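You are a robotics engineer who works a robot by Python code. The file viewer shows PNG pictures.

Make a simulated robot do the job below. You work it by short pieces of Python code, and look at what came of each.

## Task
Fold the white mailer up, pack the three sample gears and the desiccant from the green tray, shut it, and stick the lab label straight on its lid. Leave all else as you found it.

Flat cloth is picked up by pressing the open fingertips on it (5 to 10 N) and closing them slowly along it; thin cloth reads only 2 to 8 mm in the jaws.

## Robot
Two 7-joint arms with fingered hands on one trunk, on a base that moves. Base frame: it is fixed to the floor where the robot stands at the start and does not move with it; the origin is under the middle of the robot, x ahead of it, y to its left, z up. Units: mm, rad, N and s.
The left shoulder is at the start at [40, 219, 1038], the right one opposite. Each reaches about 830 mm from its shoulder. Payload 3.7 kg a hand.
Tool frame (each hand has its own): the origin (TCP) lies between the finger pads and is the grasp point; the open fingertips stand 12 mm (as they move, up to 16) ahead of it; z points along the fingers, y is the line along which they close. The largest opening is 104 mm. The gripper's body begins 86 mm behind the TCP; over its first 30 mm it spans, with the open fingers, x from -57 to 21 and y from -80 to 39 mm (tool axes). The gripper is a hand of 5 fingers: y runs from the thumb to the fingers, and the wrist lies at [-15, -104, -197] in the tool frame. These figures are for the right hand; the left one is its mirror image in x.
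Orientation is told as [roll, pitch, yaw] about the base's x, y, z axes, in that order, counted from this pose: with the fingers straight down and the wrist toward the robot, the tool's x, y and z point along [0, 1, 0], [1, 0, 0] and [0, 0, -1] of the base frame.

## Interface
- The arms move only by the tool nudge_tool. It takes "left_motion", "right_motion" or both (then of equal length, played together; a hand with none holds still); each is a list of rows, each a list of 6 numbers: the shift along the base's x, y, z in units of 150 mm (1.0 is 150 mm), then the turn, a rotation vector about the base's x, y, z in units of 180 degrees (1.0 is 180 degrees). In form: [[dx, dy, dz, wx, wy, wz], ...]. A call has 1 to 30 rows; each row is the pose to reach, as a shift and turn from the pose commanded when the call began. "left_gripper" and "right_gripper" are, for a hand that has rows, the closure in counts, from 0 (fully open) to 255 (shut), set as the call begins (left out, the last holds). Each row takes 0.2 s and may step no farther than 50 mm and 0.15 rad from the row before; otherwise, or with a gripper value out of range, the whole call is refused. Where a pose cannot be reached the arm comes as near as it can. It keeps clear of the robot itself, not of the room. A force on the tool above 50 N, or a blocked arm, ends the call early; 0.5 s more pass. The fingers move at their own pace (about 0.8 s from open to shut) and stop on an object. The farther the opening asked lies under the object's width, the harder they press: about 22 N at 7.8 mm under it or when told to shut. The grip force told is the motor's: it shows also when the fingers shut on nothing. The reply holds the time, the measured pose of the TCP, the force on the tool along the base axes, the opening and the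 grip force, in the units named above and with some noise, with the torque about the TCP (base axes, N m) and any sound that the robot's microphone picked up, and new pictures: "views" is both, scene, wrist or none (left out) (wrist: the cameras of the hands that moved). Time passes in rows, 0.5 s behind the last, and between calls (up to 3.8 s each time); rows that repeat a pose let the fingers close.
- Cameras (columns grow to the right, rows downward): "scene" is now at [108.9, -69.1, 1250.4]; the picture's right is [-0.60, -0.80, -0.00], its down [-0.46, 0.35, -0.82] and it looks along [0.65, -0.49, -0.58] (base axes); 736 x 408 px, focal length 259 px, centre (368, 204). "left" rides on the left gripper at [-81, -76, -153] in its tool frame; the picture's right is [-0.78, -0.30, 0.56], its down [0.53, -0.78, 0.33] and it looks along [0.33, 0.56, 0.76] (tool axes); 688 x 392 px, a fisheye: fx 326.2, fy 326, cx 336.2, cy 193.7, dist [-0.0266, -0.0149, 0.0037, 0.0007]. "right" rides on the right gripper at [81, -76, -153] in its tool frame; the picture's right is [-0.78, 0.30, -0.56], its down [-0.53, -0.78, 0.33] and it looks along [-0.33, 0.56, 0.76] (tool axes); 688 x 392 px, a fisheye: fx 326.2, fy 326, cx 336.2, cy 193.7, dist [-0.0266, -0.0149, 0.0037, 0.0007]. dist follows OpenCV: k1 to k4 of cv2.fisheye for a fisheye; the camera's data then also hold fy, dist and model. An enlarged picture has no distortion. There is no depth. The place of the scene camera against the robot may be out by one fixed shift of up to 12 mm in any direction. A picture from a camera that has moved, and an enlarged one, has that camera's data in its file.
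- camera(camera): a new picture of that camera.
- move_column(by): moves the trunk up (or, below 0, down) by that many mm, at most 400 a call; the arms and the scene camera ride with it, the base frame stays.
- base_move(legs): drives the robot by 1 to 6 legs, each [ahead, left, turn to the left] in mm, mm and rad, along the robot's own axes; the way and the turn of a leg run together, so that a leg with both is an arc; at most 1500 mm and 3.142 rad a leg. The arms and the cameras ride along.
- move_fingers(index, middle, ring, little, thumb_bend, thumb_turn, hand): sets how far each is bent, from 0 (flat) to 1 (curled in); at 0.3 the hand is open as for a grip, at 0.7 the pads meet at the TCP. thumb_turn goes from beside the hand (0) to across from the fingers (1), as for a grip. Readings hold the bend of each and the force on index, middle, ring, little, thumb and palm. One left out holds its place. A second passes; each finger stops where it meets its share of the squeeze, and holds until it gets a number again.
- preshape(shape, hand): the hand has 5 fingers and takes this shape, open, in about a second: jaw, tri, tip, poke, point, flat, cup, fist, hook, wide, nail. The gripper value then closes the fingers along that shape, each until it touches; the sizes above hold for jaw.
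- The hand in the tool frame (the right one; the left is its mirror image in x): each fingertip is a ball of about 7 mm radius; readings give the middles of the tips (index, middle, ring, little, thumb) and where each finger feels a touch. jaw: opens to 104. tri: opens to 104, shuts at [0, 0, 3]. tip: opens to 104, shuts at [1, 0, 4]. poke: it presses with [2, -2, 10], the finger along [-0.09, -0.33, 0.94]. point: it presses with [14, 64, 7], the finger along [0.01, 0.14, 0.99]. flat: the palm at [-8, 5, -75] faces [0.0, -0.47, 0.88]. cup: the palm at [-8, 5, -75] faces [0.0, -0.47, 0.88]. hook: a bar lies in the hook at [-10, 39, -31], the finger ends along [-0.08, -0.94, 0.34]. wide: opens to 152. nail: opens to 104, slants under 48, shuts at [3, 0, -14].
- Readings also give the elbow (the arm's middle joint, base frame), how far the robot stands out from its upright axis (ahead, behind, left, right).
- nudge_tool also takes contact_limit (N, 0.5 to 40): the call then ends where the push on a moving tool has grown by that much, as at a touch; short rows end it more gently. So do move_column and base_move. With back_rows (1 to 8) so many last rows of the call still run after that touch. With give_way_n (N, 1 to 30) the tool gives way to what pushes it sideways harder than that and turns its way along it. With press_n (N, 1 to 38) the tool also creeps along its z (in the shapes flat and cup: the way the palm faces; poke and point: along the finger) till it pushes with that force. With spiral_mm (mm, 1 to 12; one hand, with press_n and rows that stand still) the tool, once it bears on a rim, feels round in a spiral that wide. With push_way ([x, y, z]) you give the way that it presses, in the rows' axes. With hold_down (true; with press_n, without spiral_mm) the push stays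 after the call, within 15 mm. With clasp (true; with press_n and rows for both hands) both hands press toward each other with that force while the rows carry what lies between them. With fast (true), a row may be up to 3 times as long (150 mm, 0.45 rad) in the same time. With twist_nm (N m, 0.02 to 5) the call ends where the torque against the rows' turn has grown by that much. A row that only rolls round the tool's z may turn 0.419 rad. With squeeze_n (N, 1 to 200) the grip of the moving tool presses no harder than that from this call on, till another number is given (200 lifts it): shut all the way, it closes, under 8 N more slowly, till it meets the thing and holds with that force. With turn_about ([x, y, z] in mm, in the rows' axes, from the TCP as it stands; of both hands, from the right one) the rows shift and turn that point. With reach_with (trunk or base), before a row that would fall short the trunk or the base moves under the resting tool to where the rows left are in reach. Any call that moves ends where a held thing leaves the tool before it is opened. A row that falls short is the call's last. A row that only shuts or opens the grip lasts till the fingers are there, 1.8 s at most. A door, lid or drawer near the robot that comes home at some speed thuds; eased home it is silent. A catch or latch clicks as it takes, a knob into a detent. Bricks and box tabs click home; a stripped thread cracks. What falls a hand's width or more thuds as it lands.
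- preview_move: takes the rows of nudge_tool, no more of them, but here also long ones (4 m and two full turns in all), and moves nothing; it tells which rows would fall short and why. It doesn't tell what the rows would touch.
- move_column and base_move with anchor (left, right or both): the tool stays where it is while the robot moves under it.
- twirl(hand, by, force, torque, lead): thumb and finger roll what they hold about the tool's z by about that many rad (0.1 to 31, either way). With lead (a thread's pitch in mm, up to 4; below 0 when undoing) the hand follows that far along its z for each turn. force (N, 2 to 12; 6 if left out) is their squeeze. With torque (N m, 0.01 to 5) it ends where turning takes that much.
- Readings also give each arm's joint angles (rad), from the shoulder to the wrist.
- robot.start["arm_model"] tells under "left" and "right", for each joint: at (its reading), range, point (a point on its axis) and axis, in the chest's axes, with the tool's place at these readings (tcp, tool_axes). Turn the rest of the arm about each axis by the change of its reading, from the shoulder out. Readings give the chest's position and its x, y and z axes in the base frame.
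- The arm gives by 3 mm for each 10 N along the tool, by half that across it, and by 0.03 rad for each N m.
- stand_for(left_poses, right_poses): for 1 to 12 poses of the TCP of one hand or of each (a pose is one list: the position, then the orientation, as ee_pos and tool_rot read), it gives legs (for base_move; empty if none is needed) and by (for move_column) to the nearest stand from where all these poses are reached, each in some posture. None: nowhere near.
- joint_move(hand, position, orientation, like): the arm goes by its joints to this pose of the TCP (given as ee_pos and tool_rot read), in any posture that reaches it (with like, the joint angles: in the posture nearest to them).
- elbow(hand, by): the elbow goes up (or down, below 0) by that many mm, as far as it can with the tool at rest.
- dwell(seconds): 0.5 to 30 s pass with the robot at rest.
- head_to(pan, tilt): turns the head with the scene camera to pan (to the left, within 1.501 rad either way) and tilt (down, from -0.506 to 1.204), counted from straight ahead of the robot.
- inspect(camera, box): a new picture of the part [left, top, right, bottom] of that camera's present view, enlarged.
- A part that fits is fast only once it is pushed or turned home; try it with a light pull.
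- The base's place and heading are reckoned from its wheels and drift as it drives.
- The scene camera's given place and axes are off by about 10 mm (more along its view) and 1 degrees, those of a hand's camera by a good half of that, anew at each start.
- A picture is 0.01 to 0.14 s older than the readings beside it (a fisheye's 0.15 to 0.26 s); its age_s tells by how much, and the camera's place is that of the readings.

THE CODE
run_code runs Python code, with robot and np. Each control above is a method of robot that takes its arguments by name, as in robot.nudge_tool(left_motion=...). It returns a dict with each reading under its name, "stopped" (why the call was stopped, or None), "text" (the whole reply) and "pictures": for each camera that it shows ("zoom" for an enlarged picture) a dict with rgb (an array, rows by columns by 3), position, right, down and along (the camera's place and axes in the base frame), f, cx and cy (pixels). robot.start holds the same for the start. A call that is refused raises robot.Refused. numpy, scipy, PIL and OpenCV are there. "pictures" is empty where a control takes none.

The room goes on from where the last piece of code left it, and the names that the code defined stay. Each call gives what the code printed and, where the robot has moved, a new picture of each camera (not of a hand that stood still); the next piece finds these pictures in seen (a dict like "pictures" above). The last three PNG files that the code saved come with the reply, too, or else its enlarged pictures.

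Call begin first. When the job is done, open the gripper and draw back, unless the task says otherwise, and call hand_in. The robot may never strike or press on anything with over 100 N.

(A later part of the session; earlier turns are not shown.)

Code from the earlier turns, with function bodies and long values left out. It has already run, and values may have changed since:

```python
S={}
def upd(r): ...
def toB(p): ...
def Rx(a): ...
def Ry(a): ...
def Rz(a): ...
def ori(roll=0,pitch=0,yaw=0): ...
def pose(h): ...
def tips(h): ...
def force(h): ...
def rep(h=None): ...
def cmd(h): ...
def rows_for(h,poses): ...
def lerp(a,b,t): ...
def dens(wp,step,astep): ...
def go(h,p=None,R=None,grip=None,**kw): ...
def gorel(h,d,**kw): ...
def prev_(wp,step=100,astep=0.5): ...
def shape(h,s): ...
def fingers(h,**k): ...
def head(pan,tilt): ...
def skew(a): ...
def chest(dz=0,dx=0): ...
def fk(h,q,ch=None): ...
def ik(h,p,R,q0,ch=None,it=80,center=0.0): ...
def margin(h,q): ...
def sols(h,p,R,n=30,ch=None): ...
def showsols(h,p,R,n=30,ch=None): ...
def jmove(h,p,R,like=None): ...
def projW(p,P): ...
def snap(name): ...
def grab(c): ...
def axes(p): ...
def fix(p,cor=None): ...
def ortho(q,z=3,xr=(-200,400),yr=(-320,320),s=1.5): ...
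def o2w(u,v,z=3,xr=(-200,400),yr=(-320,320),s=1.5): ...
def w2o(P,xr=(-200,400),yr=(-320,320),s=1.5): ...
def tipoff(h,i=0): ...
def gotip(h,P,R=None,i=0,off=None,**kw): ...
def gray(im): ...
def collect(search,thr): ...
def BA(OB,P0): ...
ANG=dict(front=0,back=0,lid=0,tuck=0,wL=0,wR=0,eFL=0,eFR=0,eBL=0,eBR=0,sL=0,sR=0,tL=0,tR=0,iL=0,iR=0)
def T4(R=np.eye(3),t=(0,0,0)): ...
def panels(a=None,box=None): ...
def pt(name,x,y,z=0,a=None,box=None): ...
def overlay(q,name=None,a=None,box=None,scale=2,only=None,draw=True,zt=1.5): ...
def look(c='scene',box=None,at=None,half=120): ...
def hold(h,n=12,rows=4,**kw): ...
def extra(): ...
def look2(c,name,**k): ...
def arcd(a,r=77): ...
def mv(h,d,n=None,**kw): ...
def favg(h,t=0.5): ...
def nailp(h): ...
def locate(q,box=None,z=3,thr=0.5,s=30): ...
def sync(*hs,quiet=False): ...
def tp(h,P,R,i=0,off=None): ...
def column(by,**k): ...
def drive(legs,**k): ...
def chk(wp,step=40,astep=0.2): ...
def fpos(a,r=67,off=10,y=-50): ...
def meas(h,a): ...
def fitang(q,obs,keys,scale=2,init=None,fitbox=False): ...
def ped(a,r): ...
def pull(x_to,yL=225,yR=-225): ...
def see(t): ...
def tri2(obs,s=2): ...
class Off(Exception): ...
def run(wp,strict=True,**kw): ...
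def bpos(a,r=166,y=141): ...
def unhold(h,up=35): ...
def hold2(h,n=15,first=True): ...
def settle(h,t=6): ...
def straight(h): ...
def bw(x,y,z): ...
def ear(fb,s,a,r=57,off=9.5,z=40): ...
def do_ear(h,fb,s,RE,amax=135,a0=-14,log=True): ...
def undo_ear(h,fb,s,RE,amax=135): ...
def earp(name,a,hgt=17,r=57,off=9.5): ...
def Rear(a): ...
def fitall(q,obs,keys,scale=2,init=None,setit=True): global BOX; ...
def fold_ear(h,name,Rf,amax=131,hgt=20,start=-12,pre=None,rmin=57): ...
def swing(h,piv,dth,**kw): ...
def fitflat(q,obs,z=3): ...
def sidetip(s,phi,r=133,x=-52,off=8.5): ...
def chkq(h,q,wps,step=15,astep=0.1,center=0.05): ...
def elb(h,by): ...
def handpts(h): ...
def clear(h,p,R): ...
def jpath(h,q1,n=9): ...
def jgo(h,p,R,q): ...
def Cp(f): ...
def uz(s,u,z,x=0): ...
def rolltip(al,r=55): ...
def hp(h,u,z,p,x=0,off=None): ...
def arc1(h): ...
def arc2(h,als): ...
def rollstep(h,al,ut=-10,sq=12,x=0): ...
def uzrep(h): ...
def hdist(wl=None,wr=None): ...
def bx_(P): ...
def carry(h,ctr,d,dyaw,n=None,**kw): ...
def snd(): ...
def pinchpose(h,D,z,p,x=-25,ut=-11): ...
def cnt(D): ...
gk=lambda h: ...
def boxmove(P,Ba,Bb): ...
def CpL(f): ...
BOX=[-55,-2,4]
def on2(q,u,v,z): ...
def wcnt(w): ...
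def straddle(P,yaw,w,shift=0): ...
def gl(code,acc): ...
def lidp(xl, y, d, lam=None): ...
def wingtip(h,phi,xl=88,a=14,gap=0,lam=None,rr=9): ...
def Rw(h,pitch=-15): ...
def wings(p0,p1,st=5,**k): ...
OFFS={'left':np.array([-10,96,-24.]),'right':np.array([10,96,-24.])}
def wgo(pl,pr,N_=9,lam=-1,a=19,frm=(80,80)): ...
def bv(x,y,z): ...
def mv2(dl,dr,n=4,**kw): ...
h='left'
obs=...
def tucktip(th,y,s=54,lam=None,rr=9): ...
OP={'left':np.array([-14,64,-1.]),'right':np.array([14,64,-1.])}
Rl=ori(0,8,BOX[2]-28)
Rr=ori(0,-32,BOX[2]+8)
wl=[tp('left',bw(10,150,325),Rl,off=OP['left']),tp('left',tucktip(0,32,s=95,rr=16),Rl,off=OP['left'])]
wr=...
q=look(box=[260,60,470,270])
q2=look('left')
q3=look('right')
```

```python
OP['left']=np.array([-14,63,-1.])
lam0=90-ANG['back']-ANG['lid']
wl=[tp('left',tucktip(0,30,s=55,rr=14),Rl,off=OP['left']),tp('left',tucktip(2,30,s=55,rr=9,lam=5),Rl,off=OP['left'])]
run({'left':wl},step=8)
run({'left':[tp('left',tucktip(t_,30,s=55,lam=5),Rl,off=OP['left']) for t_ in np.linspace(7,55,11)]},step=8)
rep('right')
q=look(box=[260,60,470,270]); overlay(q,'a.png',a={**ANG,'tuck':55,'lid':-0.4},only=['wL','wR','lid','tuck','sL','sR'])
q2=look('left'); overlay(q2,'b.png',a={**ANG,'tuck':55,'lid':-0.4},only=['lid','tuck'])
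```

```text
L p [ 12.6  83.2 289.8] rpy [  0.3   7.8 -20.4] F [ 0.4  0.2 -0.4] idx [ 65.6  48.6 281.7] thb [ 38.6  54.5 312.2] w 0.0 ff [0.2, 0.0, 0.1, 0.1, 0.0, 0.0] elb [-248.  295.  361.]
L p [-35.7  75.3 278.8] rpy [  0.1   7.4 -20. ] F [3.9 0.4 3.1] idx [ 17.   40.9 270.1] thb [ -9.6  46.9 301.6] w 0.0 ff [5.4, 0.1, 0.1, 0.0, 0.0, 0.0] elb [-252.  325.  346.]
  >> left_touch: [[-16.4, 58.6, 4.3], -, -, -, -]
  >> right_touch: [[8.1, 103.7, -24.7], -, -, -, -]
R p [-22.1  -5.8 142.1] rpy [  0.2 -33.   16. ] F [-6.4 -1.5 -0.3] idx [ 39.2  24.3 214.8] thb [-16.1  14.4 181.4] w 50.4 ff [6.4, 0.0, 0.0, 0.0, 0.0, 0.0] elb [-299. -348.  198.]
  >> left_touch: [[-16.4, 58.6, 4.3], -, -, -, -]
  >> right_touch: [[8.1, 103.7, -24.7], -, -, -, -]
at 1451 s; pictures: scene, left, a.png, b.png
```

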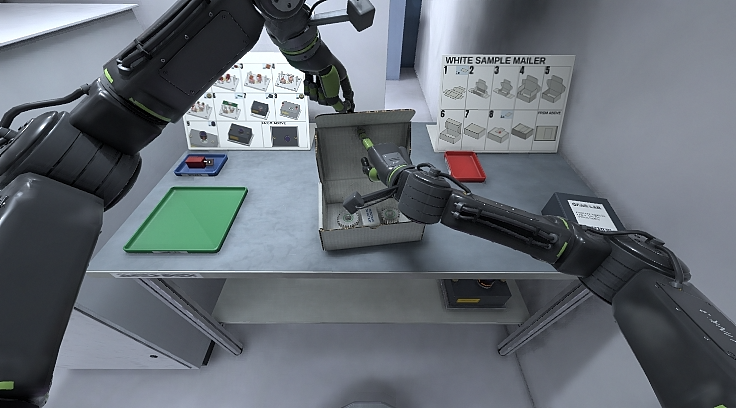

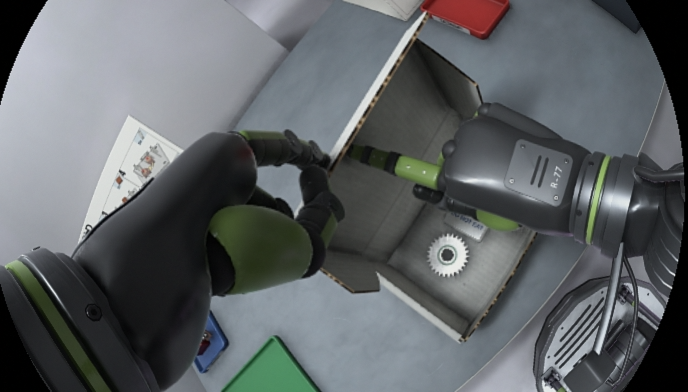

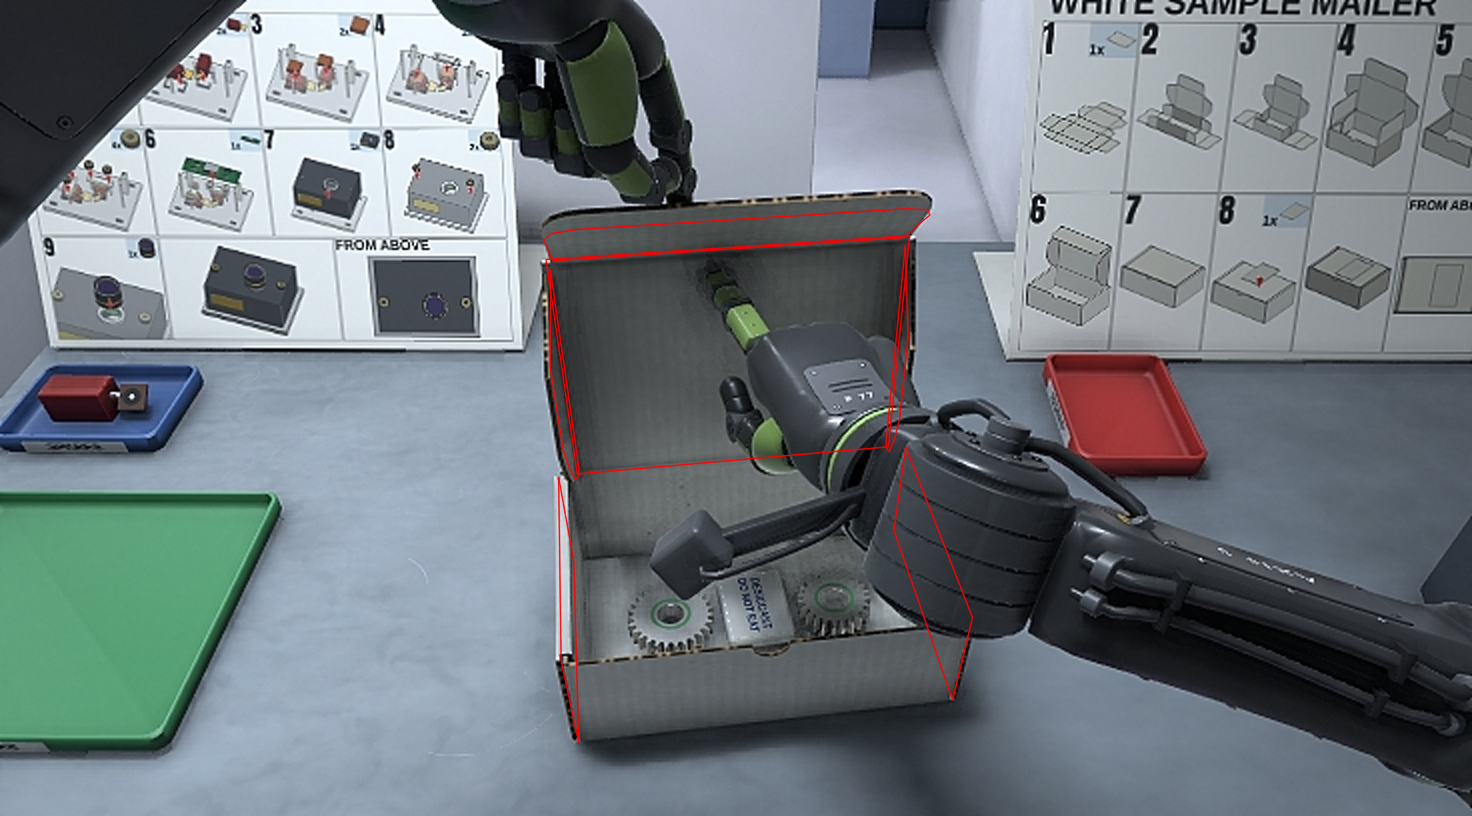

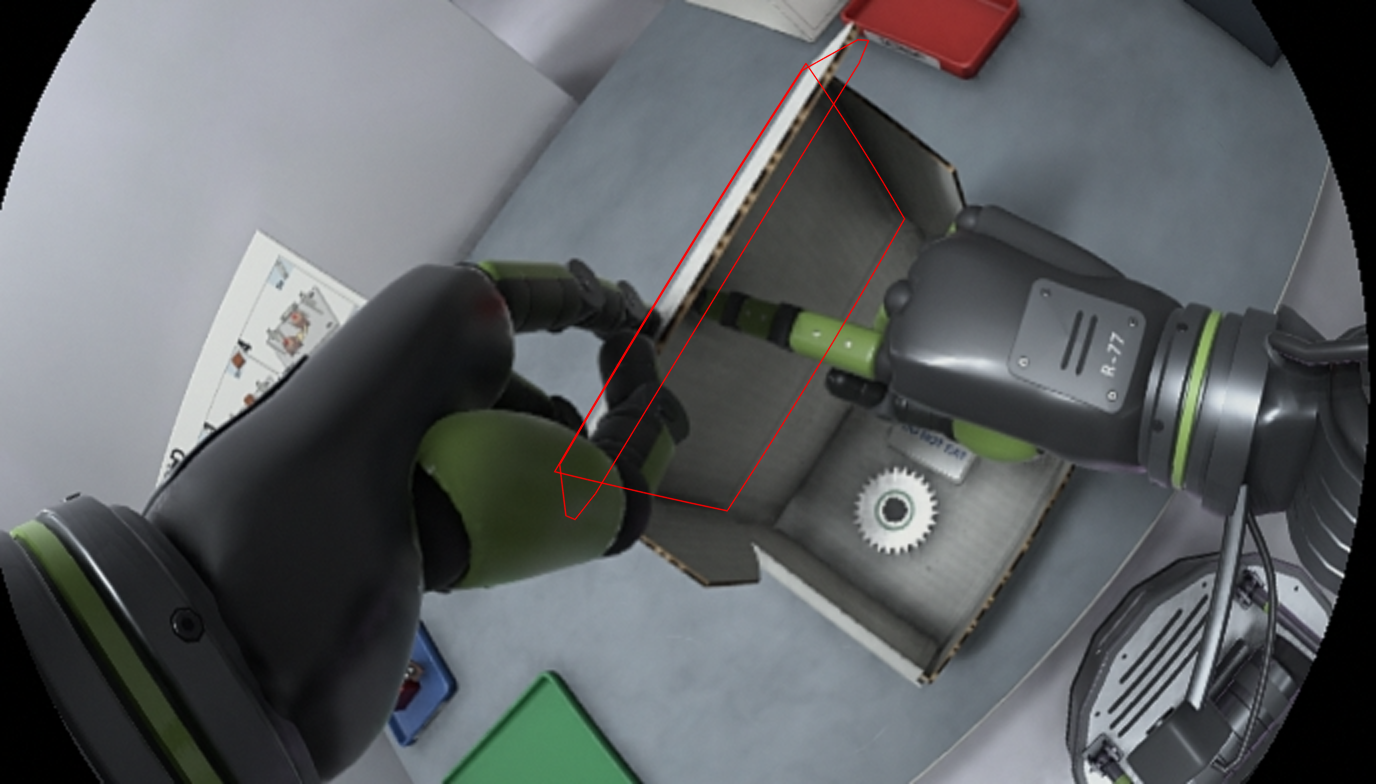

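```python
ths=np.linspace(55,108,13)[1:]
xs=np.interp(ths,[55,65,98,110],[131,131,106,104])
run({'left':[tp('left',tucktip(t_,30,s=55,lam=5,rr=np.interp(t_,[55,70],[9,5])),Rl,off=OP['left']) for t_ in ths],
     'right':[tp('right',lidp(x_,8,11.7,lam=4.6),Rr,off=OFFS['right']) for x_ in xs]},step=8)
q=look(box=[260,60,470,270]); overlay(q,'a.png',a={**ANG,'tuck':105,'lid':-0.4},only=['wL','wR','lid','tuck','sL','sR'])
q3=look('right'); overlay(q3,'b.png',a={**ANG,'tuck':105,'lid':-0.4},only=['lid','tuck'])
```

```text
L p [-55.4  73.8 231.1] rpy [ -0.1   7.  -20.4] F [0.8 0.6 4.9] idx [ -2.3  39.4 223.4] thb [-29.6  45.4 254.1] w 0.0 ff [4.5, 0.1, 0.0, 0.1, 0.0, 0.0] elb [-258.  345.  316.]
R p [-22.7  -6.2 113.8] rpy [  0.  -32.2  15.9] F [-2.7 -0.5 -1.4] idx [ 39.5  23.3 185.2] thb [-16.1  14.3 152.9] w 49.4 ff [2.2, 0.0, 0.0, 0.0, 0.0, 0.0] elb [-306. -348.  185.]
  >> left_touch: [[-10.7, 67.7, 5.6], -, -, -, -]
  >> right_touch: [[6.6, 103.0, -22.0], -, -, -, -]
at 1454 s; pictures: scene, right, left, a.png, b.png
```

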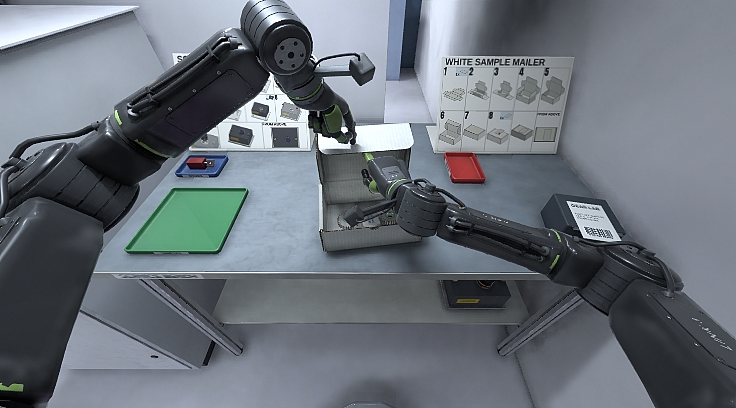

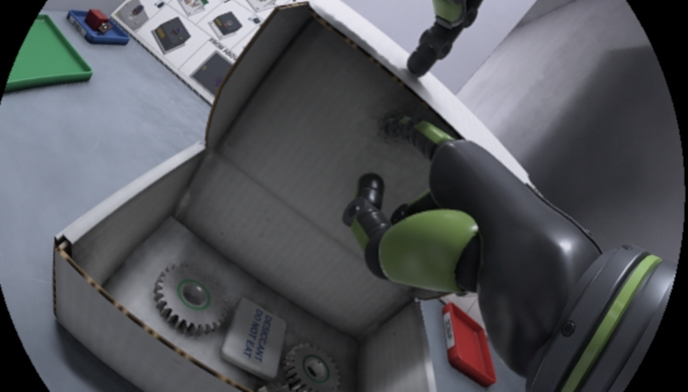

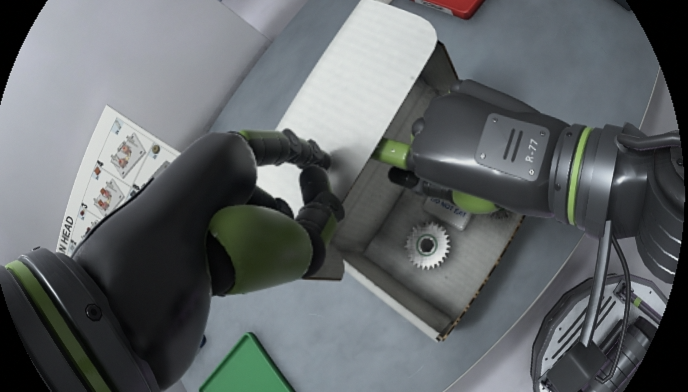

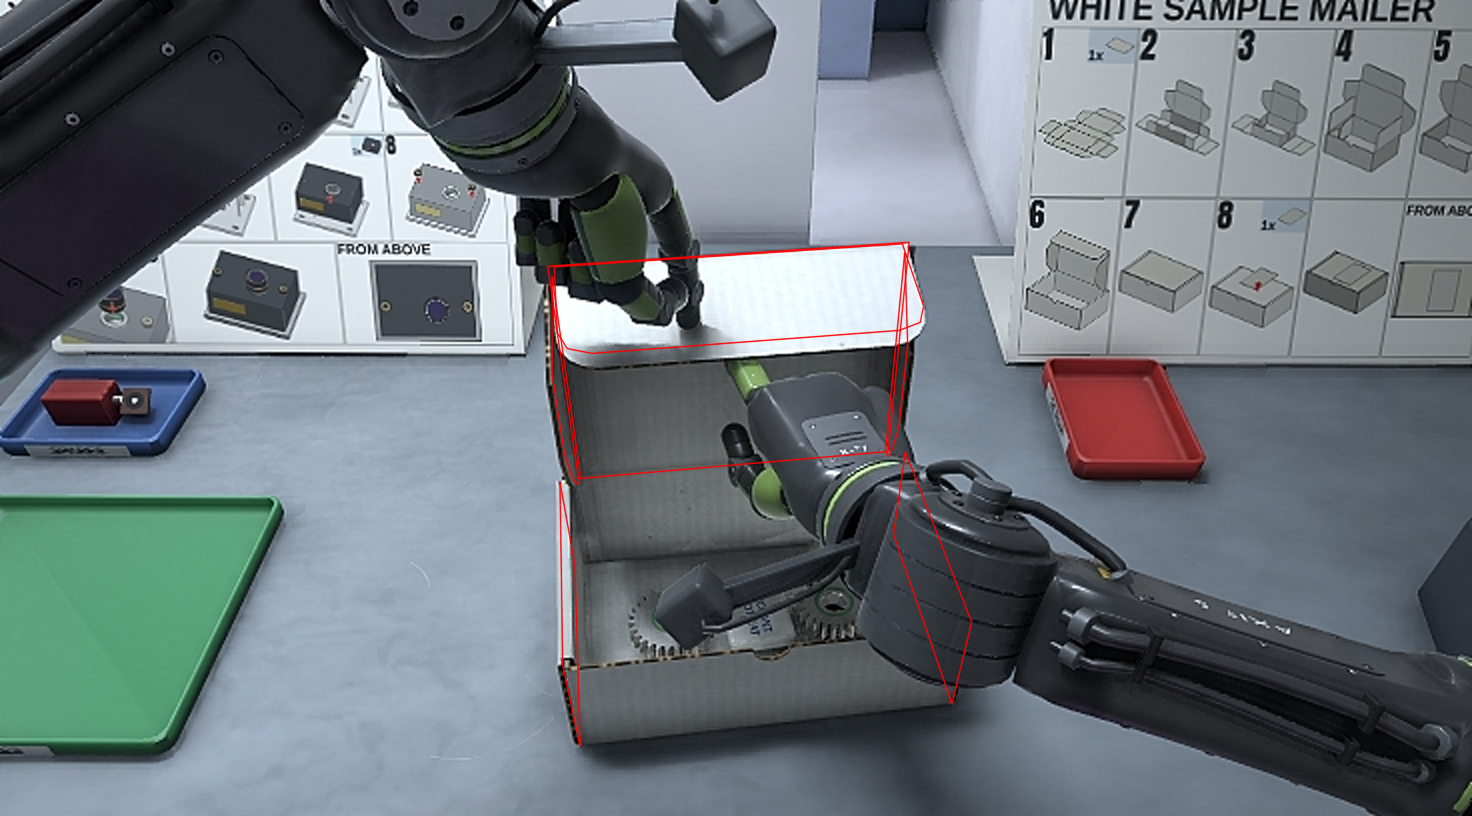

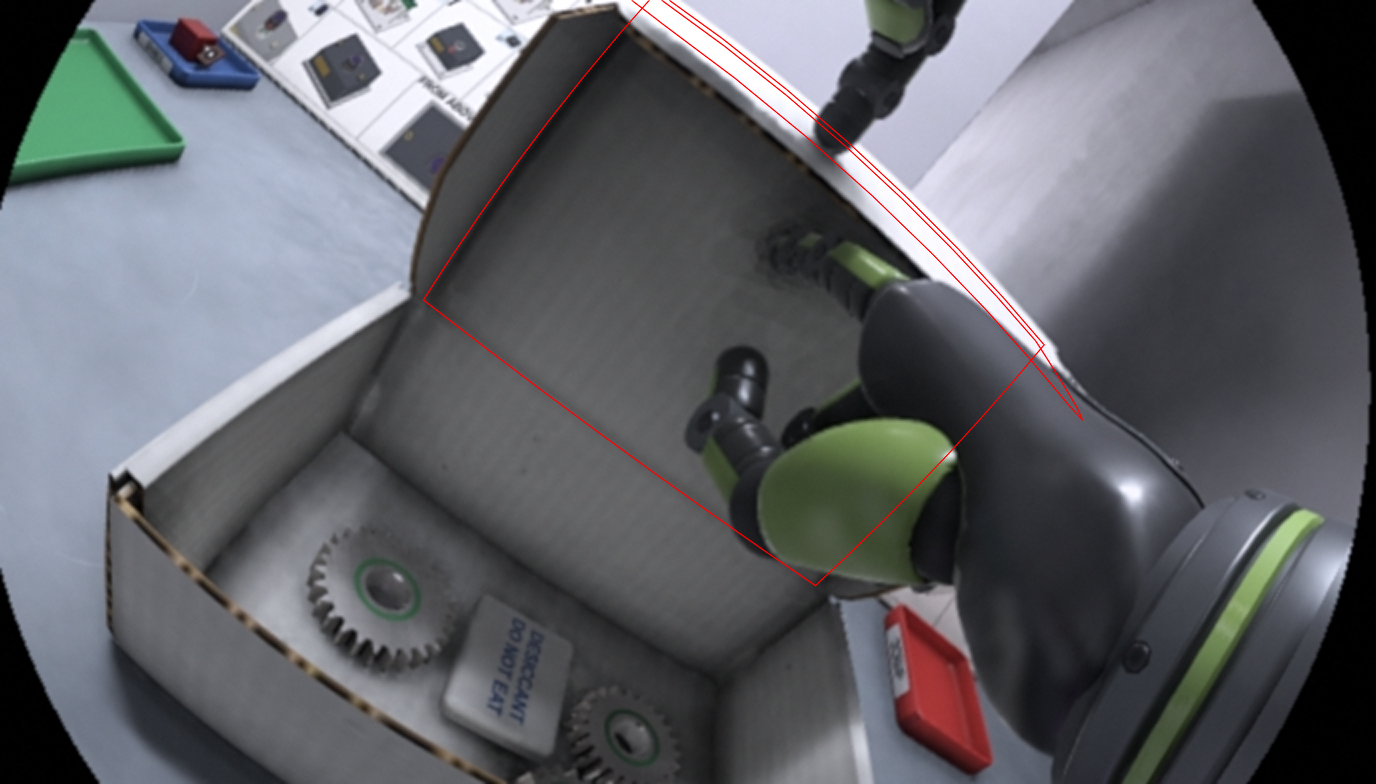

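```python
ths=np.linspace(108,56,7)[1:]
run({'left':[tp('left',tucktip(t_,30,s=55,lam=5,rr=9),Rl,off=OP['left']) for t_ in ths]+[tp('left',tucktip(56,30,s=55,lam=5,rr=9)+np.array([0,0,35]),Rl,off=OP['left'])]},step=12,quiet=True)
run({'right':[tp('right',lidp(104,8,45,lam=4.6),Rr,off=OFFS['right'])]},step=10,quiet=True)
upd(robot.dwell(seconds=1)); rep()
q=look(box=[260,60,470,270]); overlay(q,'a.png',a={**ANG,'tuck':75,'lid':-0.4},only=['wL','wR','lid','tuck','sL','sR'])
q2=look('left'); overlay(q2,'b.png',a={**ANG,'tuck':75,'lid':-0.4},only=['lid','tuck'])
```

```text
L p [-37.3  75.  311.1] rpy [  0.2   8.  -20.4] F [-0.3  0.   0. ] idx [ 15.6  40.7 302.3] thb [-11.2  46.4 333.5] w 96.2 ff [0.1, 0.0, 0.1, 0.0, 0.0, 0.1] elb [-252.  319.  364.]
R p [-56.3 -10.9 115.2] rpy [  0.1 -32.   15.5] F [ 0.1  0.3 -0.1] idx [  6.4  19.2 190. ] thb [-49.4   9.6 154.2] w 52.9 ff [0.0, 0.0, 0.0, 0.1, 0.1, 0.1] elb [-315. -357.  181.]
at 1459 s; pictures: scene, right, left, a.png, b.png
```

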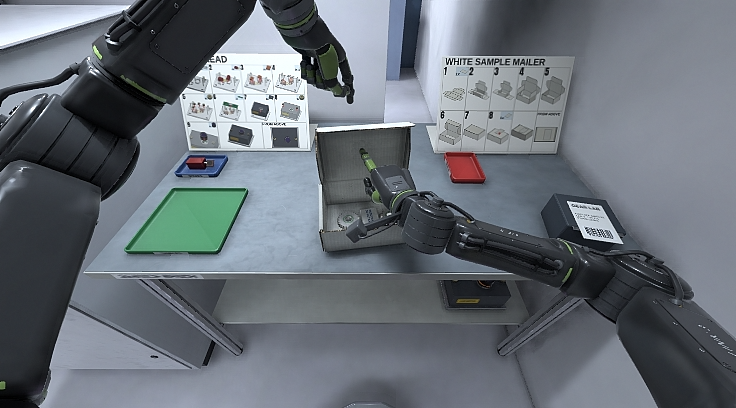

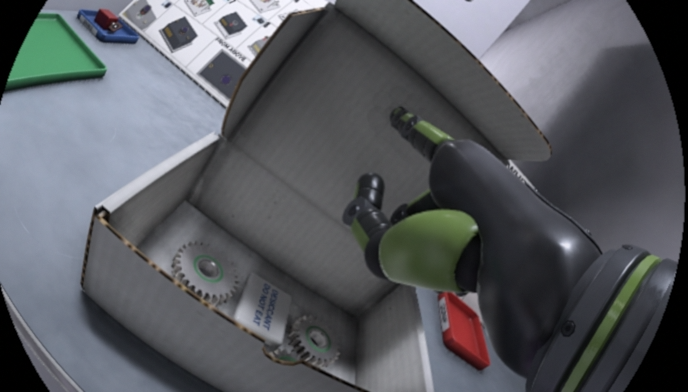

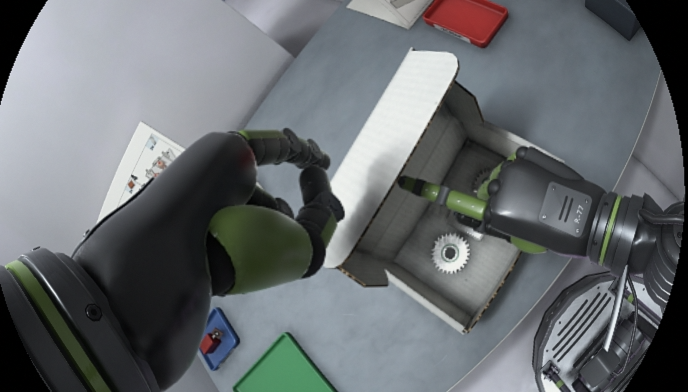

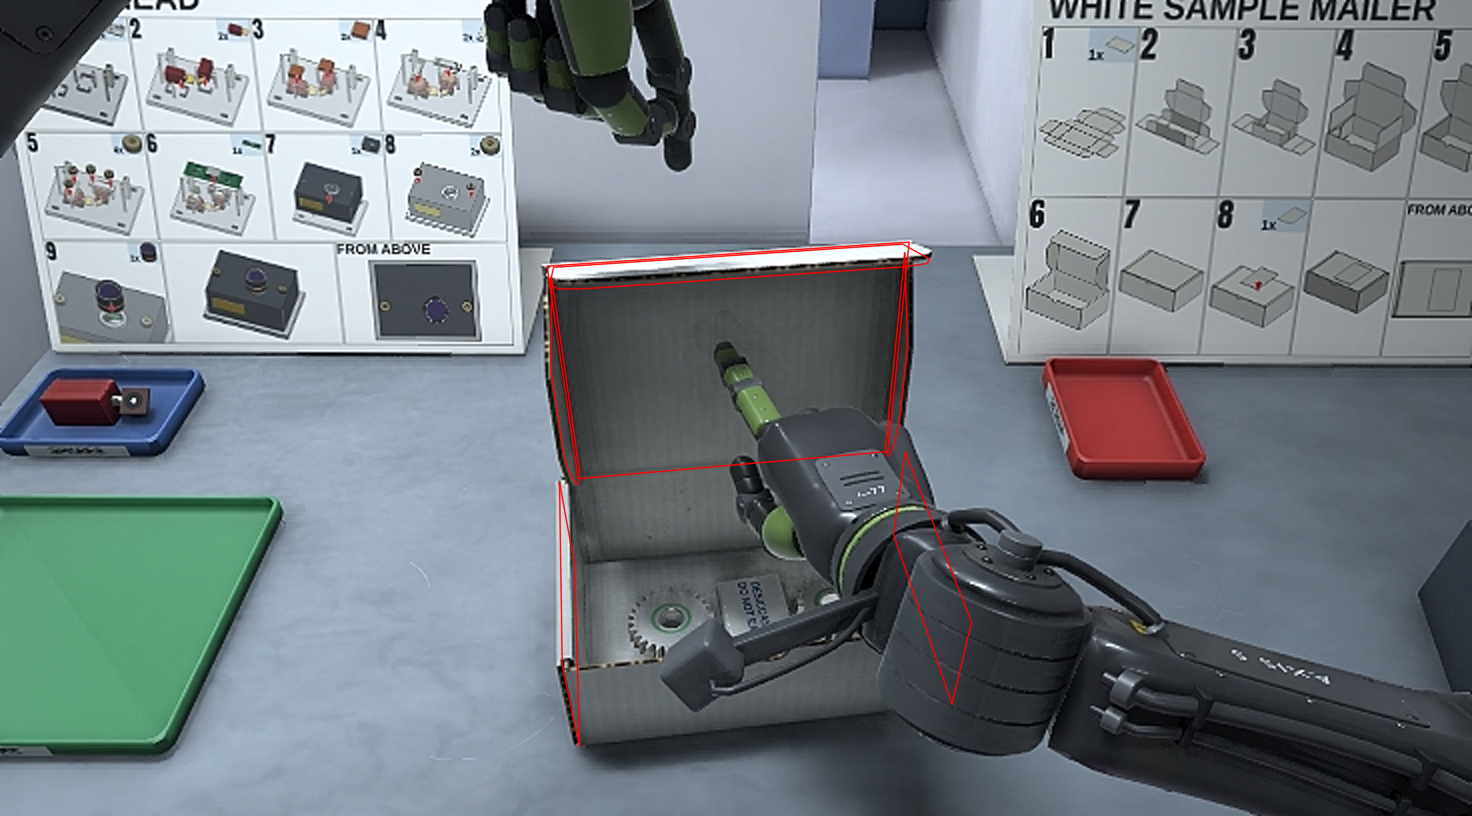

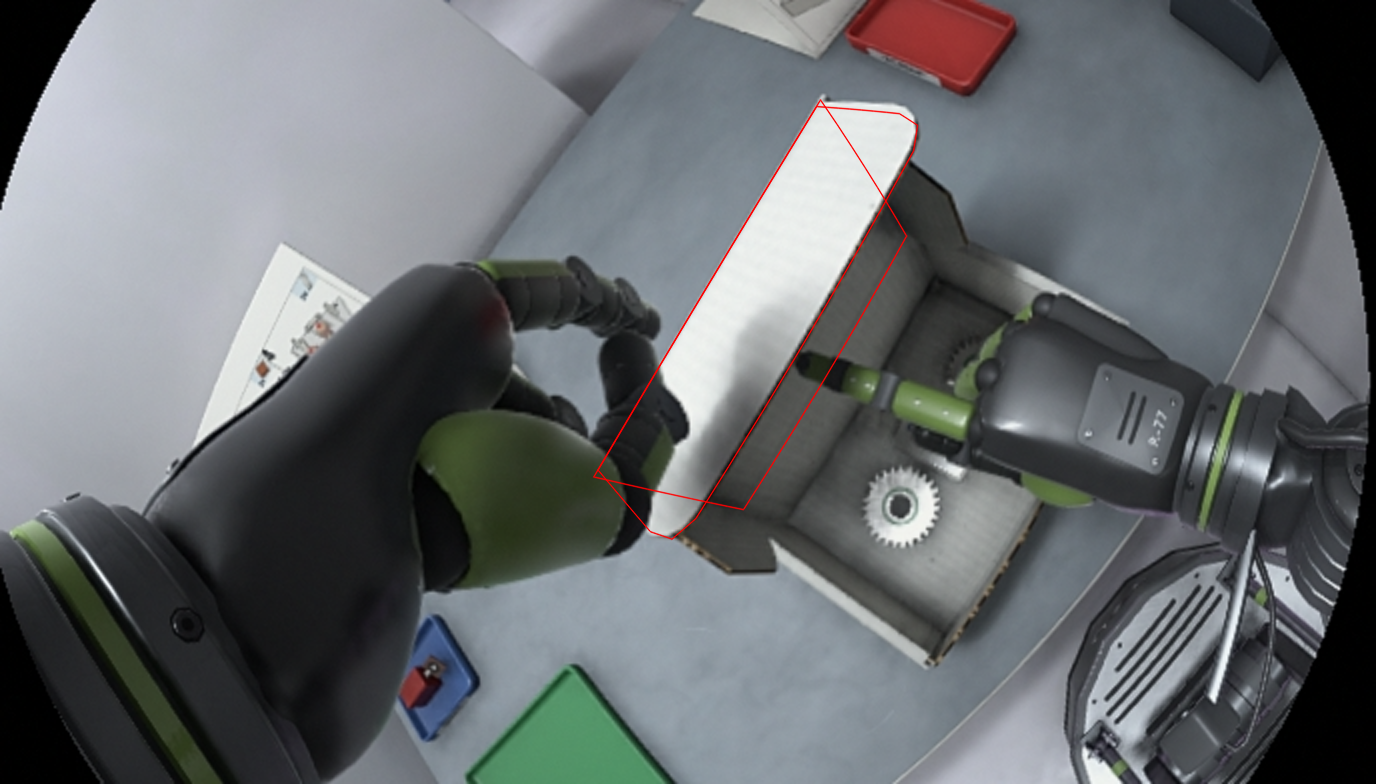

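```python
ANG['tuck']=73; ANG['lid']=-0.4
run({'right':[tp('right',lidp(95,0,90),Rr,off=OFFS['right']),tp('right',lidp(92,-70,95),Rr,off=OFFS['right']),tp('right',lidp(92,-72,55),Rr,off=OFFS['right'])]},step=15,quiet=True)
run({'right':[tp('right',lidp(92,-96,55),Rr,off=OFFS['right'])]},step=4); print(bx_(tips('right')[0]))
q=look(box=[260,60,470,270]); overlay(q,'b.png',only=['wL','wR','lid','tuck','sL','sR'])
run({'right':[tp('right',lidp(92,-75,55),Rr,off=OFFS['right']),tp('right',lidp(92,-75,110),Rr,off=OFFS['right']),tp('right',bw(-90,-190,190),Rw('right'),off=OFFS['right'])]},step=15)
q=look(box=[260,60,470,270]); overlay(q,'a.png',a={**ANG,'wR':90},only=['wL','wR','lid','tuck','sL','sR'])
```

```text
R p [ -52.9 -115.3  104.4] rpy [  0.3 -31.9  15.7] F [-0.3 -0.5 -0.1] idx [ 10.1 -83.9 179.6] thb [-46.1 -95.  143.5] w 52.9 ff [0.1, 0.0, 0.0, 0.0, 0.1, 0.0] elb [-374. -444.  205.]
[ 36.071 -93.75  179.563]
R p [-172.5 -248.8  143.2] rpy [  0.3 -15.4  29.8] F [0.1 0.6 1.3] idx [-101.9 -194.3  195.5] thb [-161.7 -222.1  177.2] w 52.9 ff [0.0, 0.0, 0.1, 0.0, 0.1, 0.0] elb [-521. -528.  310.]
at 1468 s; pictures: scene, right, b.png, a.png
```

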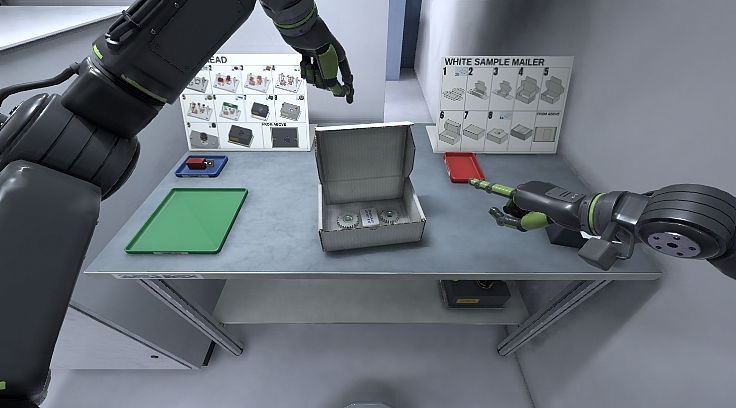

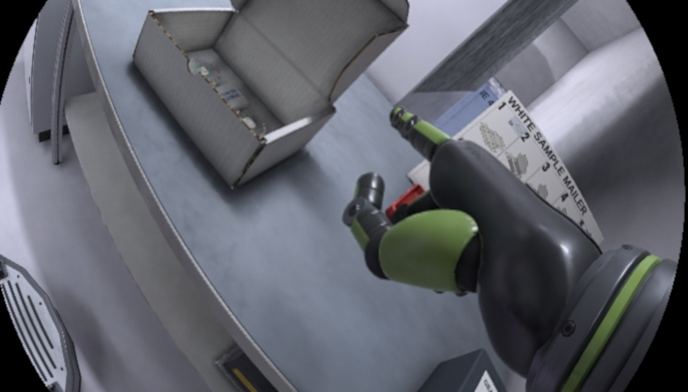

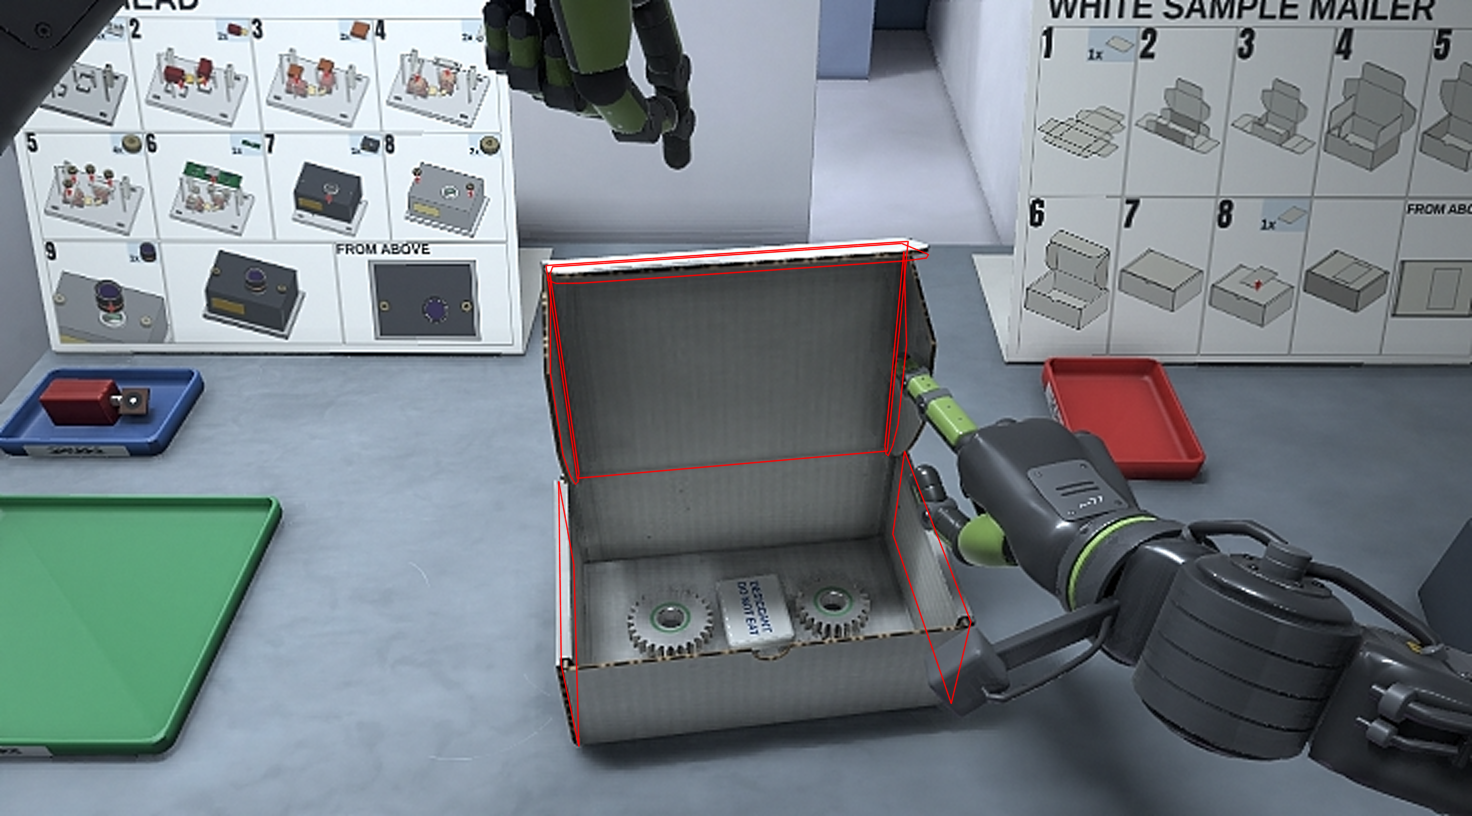

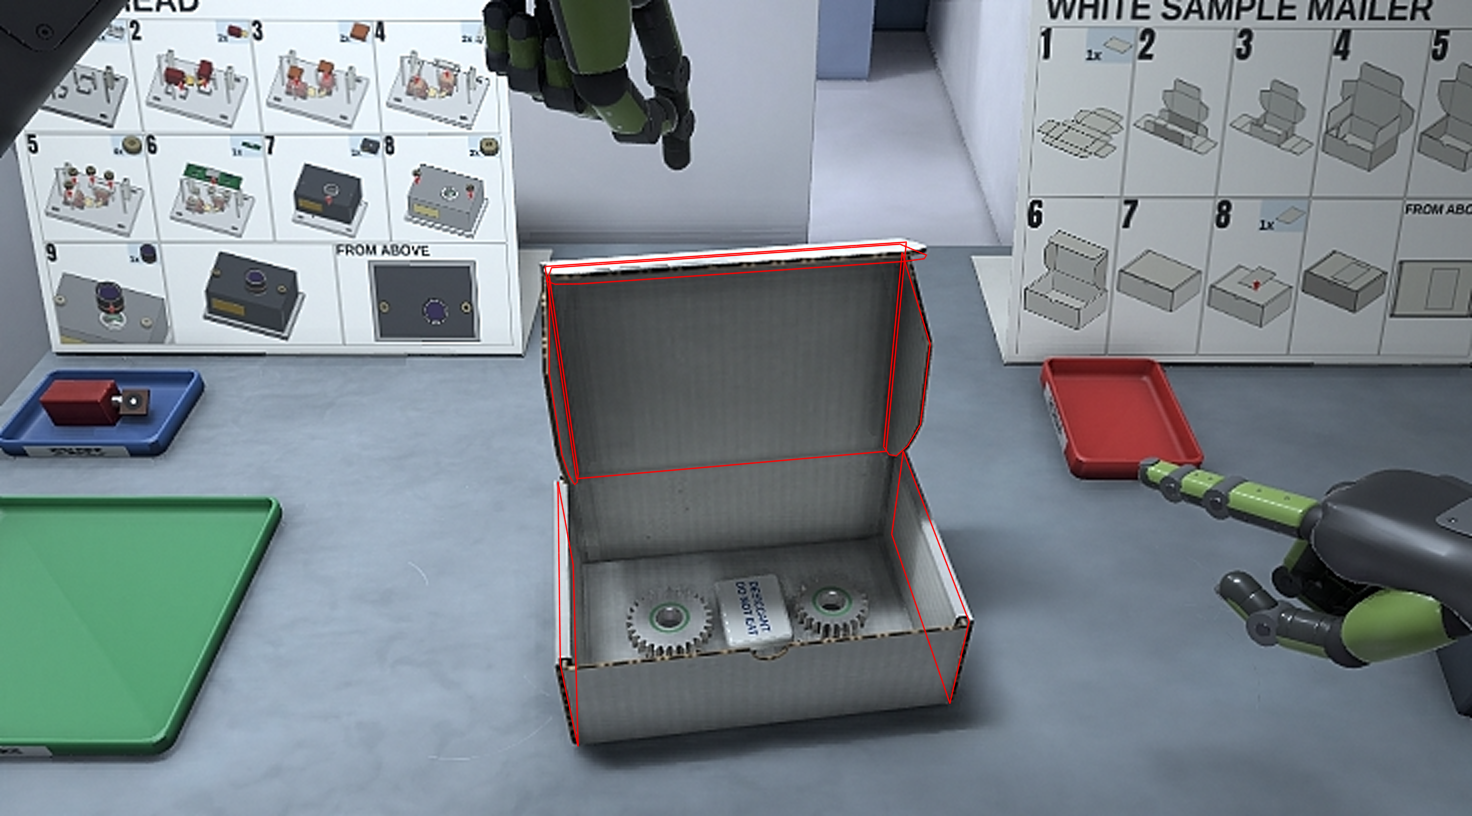

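```python
obs=[('sL',-77.5,0,575,744),('sR',-77.5,0,951,703),('sL',-77.5,79,556,665),('sR',-77.5,-79,972,621),('lid',149,105.5,542,264),('lid',149,-105.5,908,241),('wR',119,-70,932,344),('wL',119,70,545,372)]
fitall(q,obs,['lid','wL','wR'],init=[0,88,90])
lam0=90-ANG['back']-ANG['lid']
def Apose(al,xl,yaw,pit=8,y=25,d=-9): return tp('left',lidp(xl,y,d,al-90),ori(0,pit,BOX[2]+yaw),off=OP['left'])
a0=90+lam0
als=np.linspace(a0,60,9)[1:]
wl=[tp('left',lidp(185,25,-16),ori(0,10,BOX[2]-30),off=OP['left']),Apose(a0,140,-30,10,d=-15),Apose(a0,140,-30,10)]
wl2=[Apose(a_,np.interp(a_,[60,a0],[134,140]),np.interp(a_,[60,a0-8],[-62,-30]),np.interp(a_,[60,a0],[6,10])) for a_ in als]
wl3=[Apose(a_,np.interp(a_,[42,60],[90,134]),np.interp(a_,[50,60],[-80,-62]),4) for a_ in np.linspace(60,42,7)[1:]]+[Apose(a_,90,-80,4) for a_ in (30,15,0)]
chk({'left':wl+wl2+wl3})
run({'left':wl},step=10)
run({'left':wl2},step=10)
q=look(box=[260,60,470,270]); overlay(q,'a.png',a={**ANG,'lid':180-ANG['back']-60},only=['wL','wR','lid','tuck','sL','sR'])
q3=look('right'); overlay(q3,'b.png',draw=False)
```

```text
{'lid': np.float64(-0.4), 'wL': np.float64(87.5), 'wR': np.float64(90.2)} [-38.1   4.2   7.5] res 1.6
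left min margin,joint,row (np.float64(0.48), 6, 0, 22) err 0.0 elbow|y| 378 q [ 1.29  0.58 -1.22  1.43  1.57 -1.22 -0.49]
L p [ 10.8  77.4 226.4] rpy [  0.2   9.9 -22.7] F [-0.4 -0.4  1.2] idx [ 62.   41.  215.5] thb [ 36.4  47.4 247.6] w 96.2 ff [0.0, 0.0, 0.1, 0.1, 0.3, 0.0] elb [-244.  309.  330.]
  >> left_touch: [-, -, -, -, [-16.8, 8.2, -18.8]]
L p [-42.1  90.2 205.2] rpy [  0.1   5.6 -54.6] F [ 1.2 -1.   1.9] idx [-16.6  30.9 199.1] thb [-37.7  53.1 229.4] w 0.0 ff [2.2, 0.0, 0.0, 0.0, 0.0, 0.0] elb [-267.  356.  288.]
  >> left_touch: [[-18.3, 60.8, 3.1], -, -, -, -]
at 1473 s; pictures: scene, left, a.png, b.png
```

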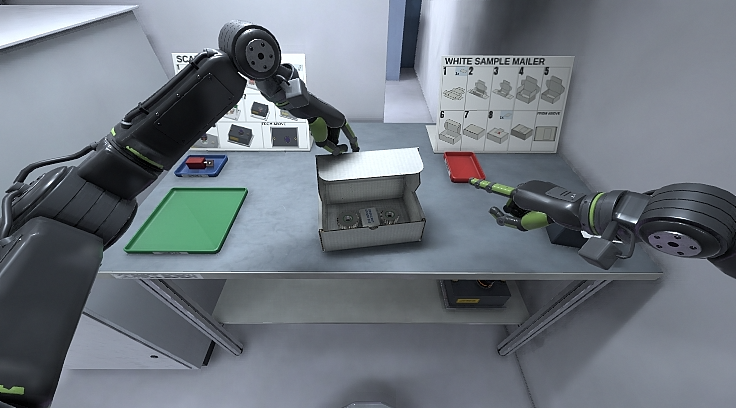

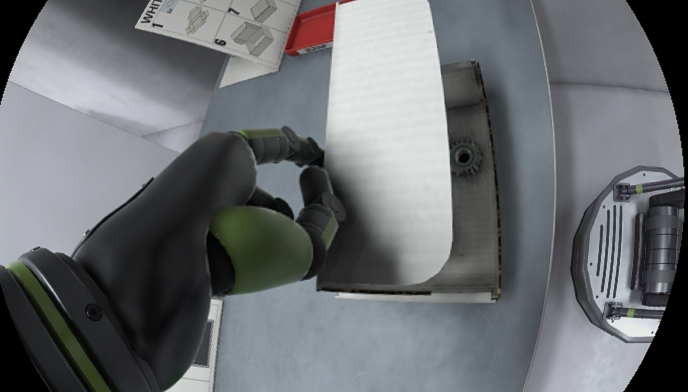

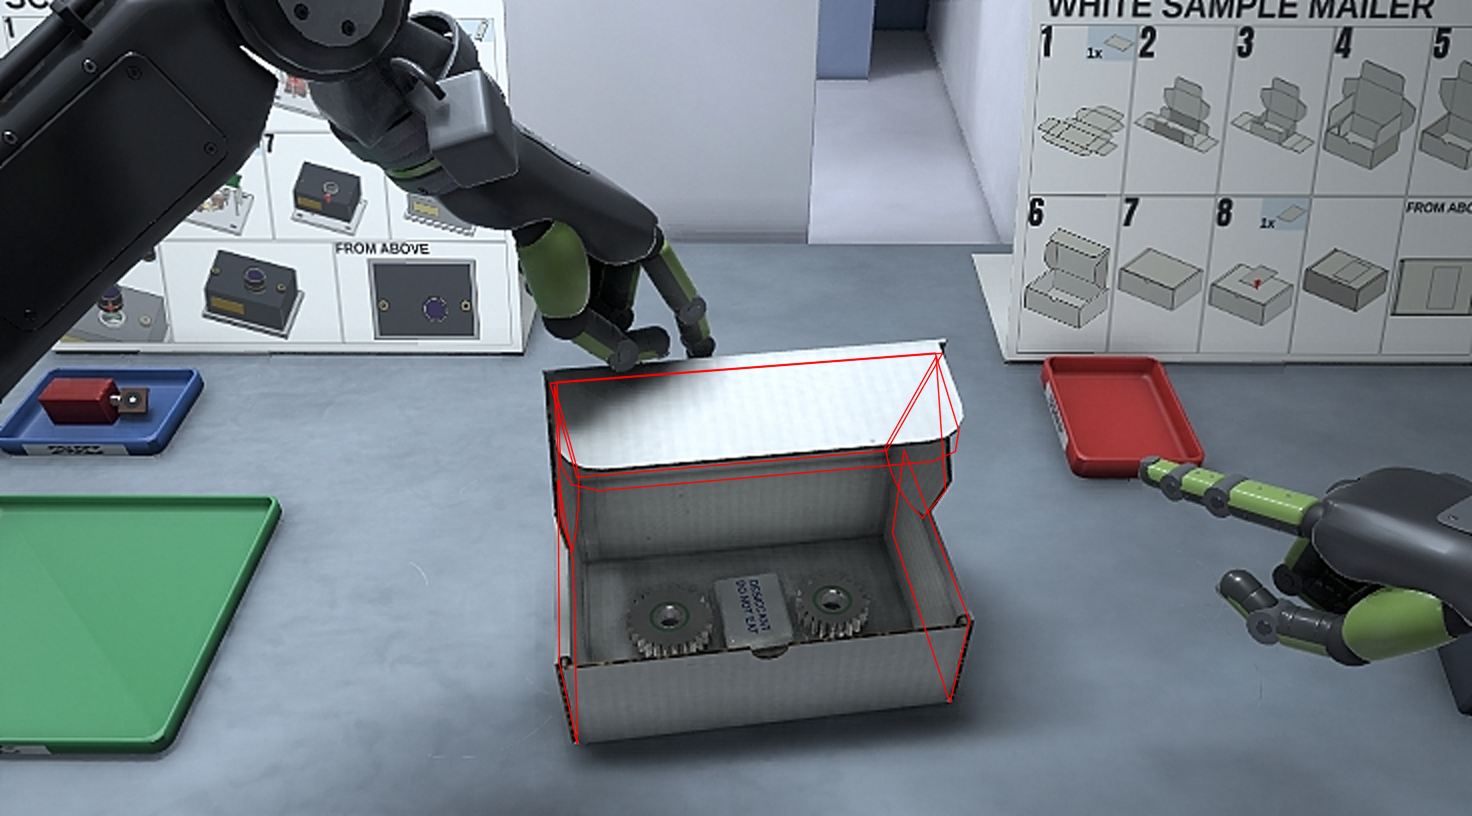

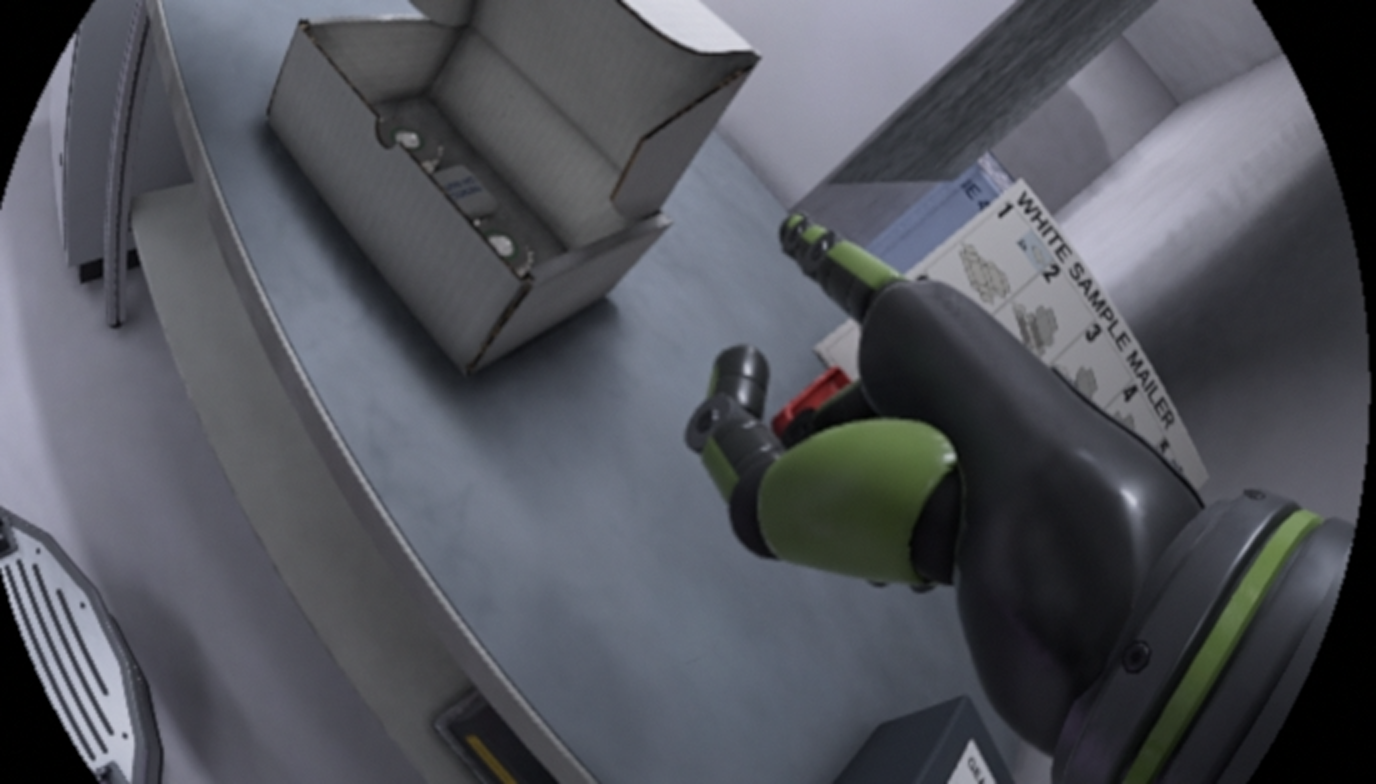

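```python
shape('right','point')
RB=ori(0,-22,BOX[2]+35)
def Bpose(al,th,s=52,rr=9,y=-28): return tp('right',tucktip(th,y,s=s,lam=al-90,rr=rr),RB,off=OP['right'])
wr=[tp('right',bw(-140,-90,185),RB,off=OP['right']),tp('right',bw(-135,-28,175),RB,off=OP['right'])]
wr2=[Bpose(44,72,rr=20),Bpose(42,90),Bpose(30,102),Bpose(22,100,s=42)]
chk({'right':wr+wr2})
print([bx_(tucktip(t_,-28,s=s_,lam=a_-90)).round(0) for a_,t_,s_ in [(44,72,52),(42,90,52),(30,102,52),(22,100,42)]])
print(hdist(Apose(42,90,-80,4),wr2[0]),hdist(Apose(22,90,-80,4),wr2[-1]))
run({'right':wr})
q=look(box=[300,150,440,260]); overlay(q,'a.png',draw=False)
q3=look('right'); overlay(q3,'b.png',draw=False)
q2=look('left',box=[300,230,520,330]); overlay(q2,'c.png',draw=False)
```

```text
point [0.29, 1.0, 1.0, 1.0, 0.99, 0.87] [[13.2, 57.3, 3.0], [-10.1, -8.4, -57.9], [-25.2, -9.8, -62.5], [-36.8, -10.3, -67.2], [17.9, 30.9, -26.7]]
right min margin,joint,row (np.float64(0.05), 4, 4, 10) err 0.0 elbow|y| 527 q [ 0.83  0.93 -1.09  2.17  0.69 -0.73  0.54]
[array([-75., -28., 166.]), array([-70., -28., 146.]), array([-71., -28., 107.]), array([-73., -28.,  95.])]
(105, np.int64(0), np.int64(0)) (85, np.int64(0), np.int64(0))
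R p [-201.   -92.   150.8] rpy [  0.  -21.8  42.2] F [0.6 0.7 0.1] idx [-168.7  -45.4  169.9] thb [-199.1  -66.1  187.1] w 0.1 ff [0.1, 0.0, 0.0, 0.0, 0.0, 0.1] elb [-421. -491.  270.]
  >> left_touch: [[-18.0, 59.1, 3.2], -, -, -, -]
at 1476 s; pictures: scene, right, left, a.png, b.png, c.png
```

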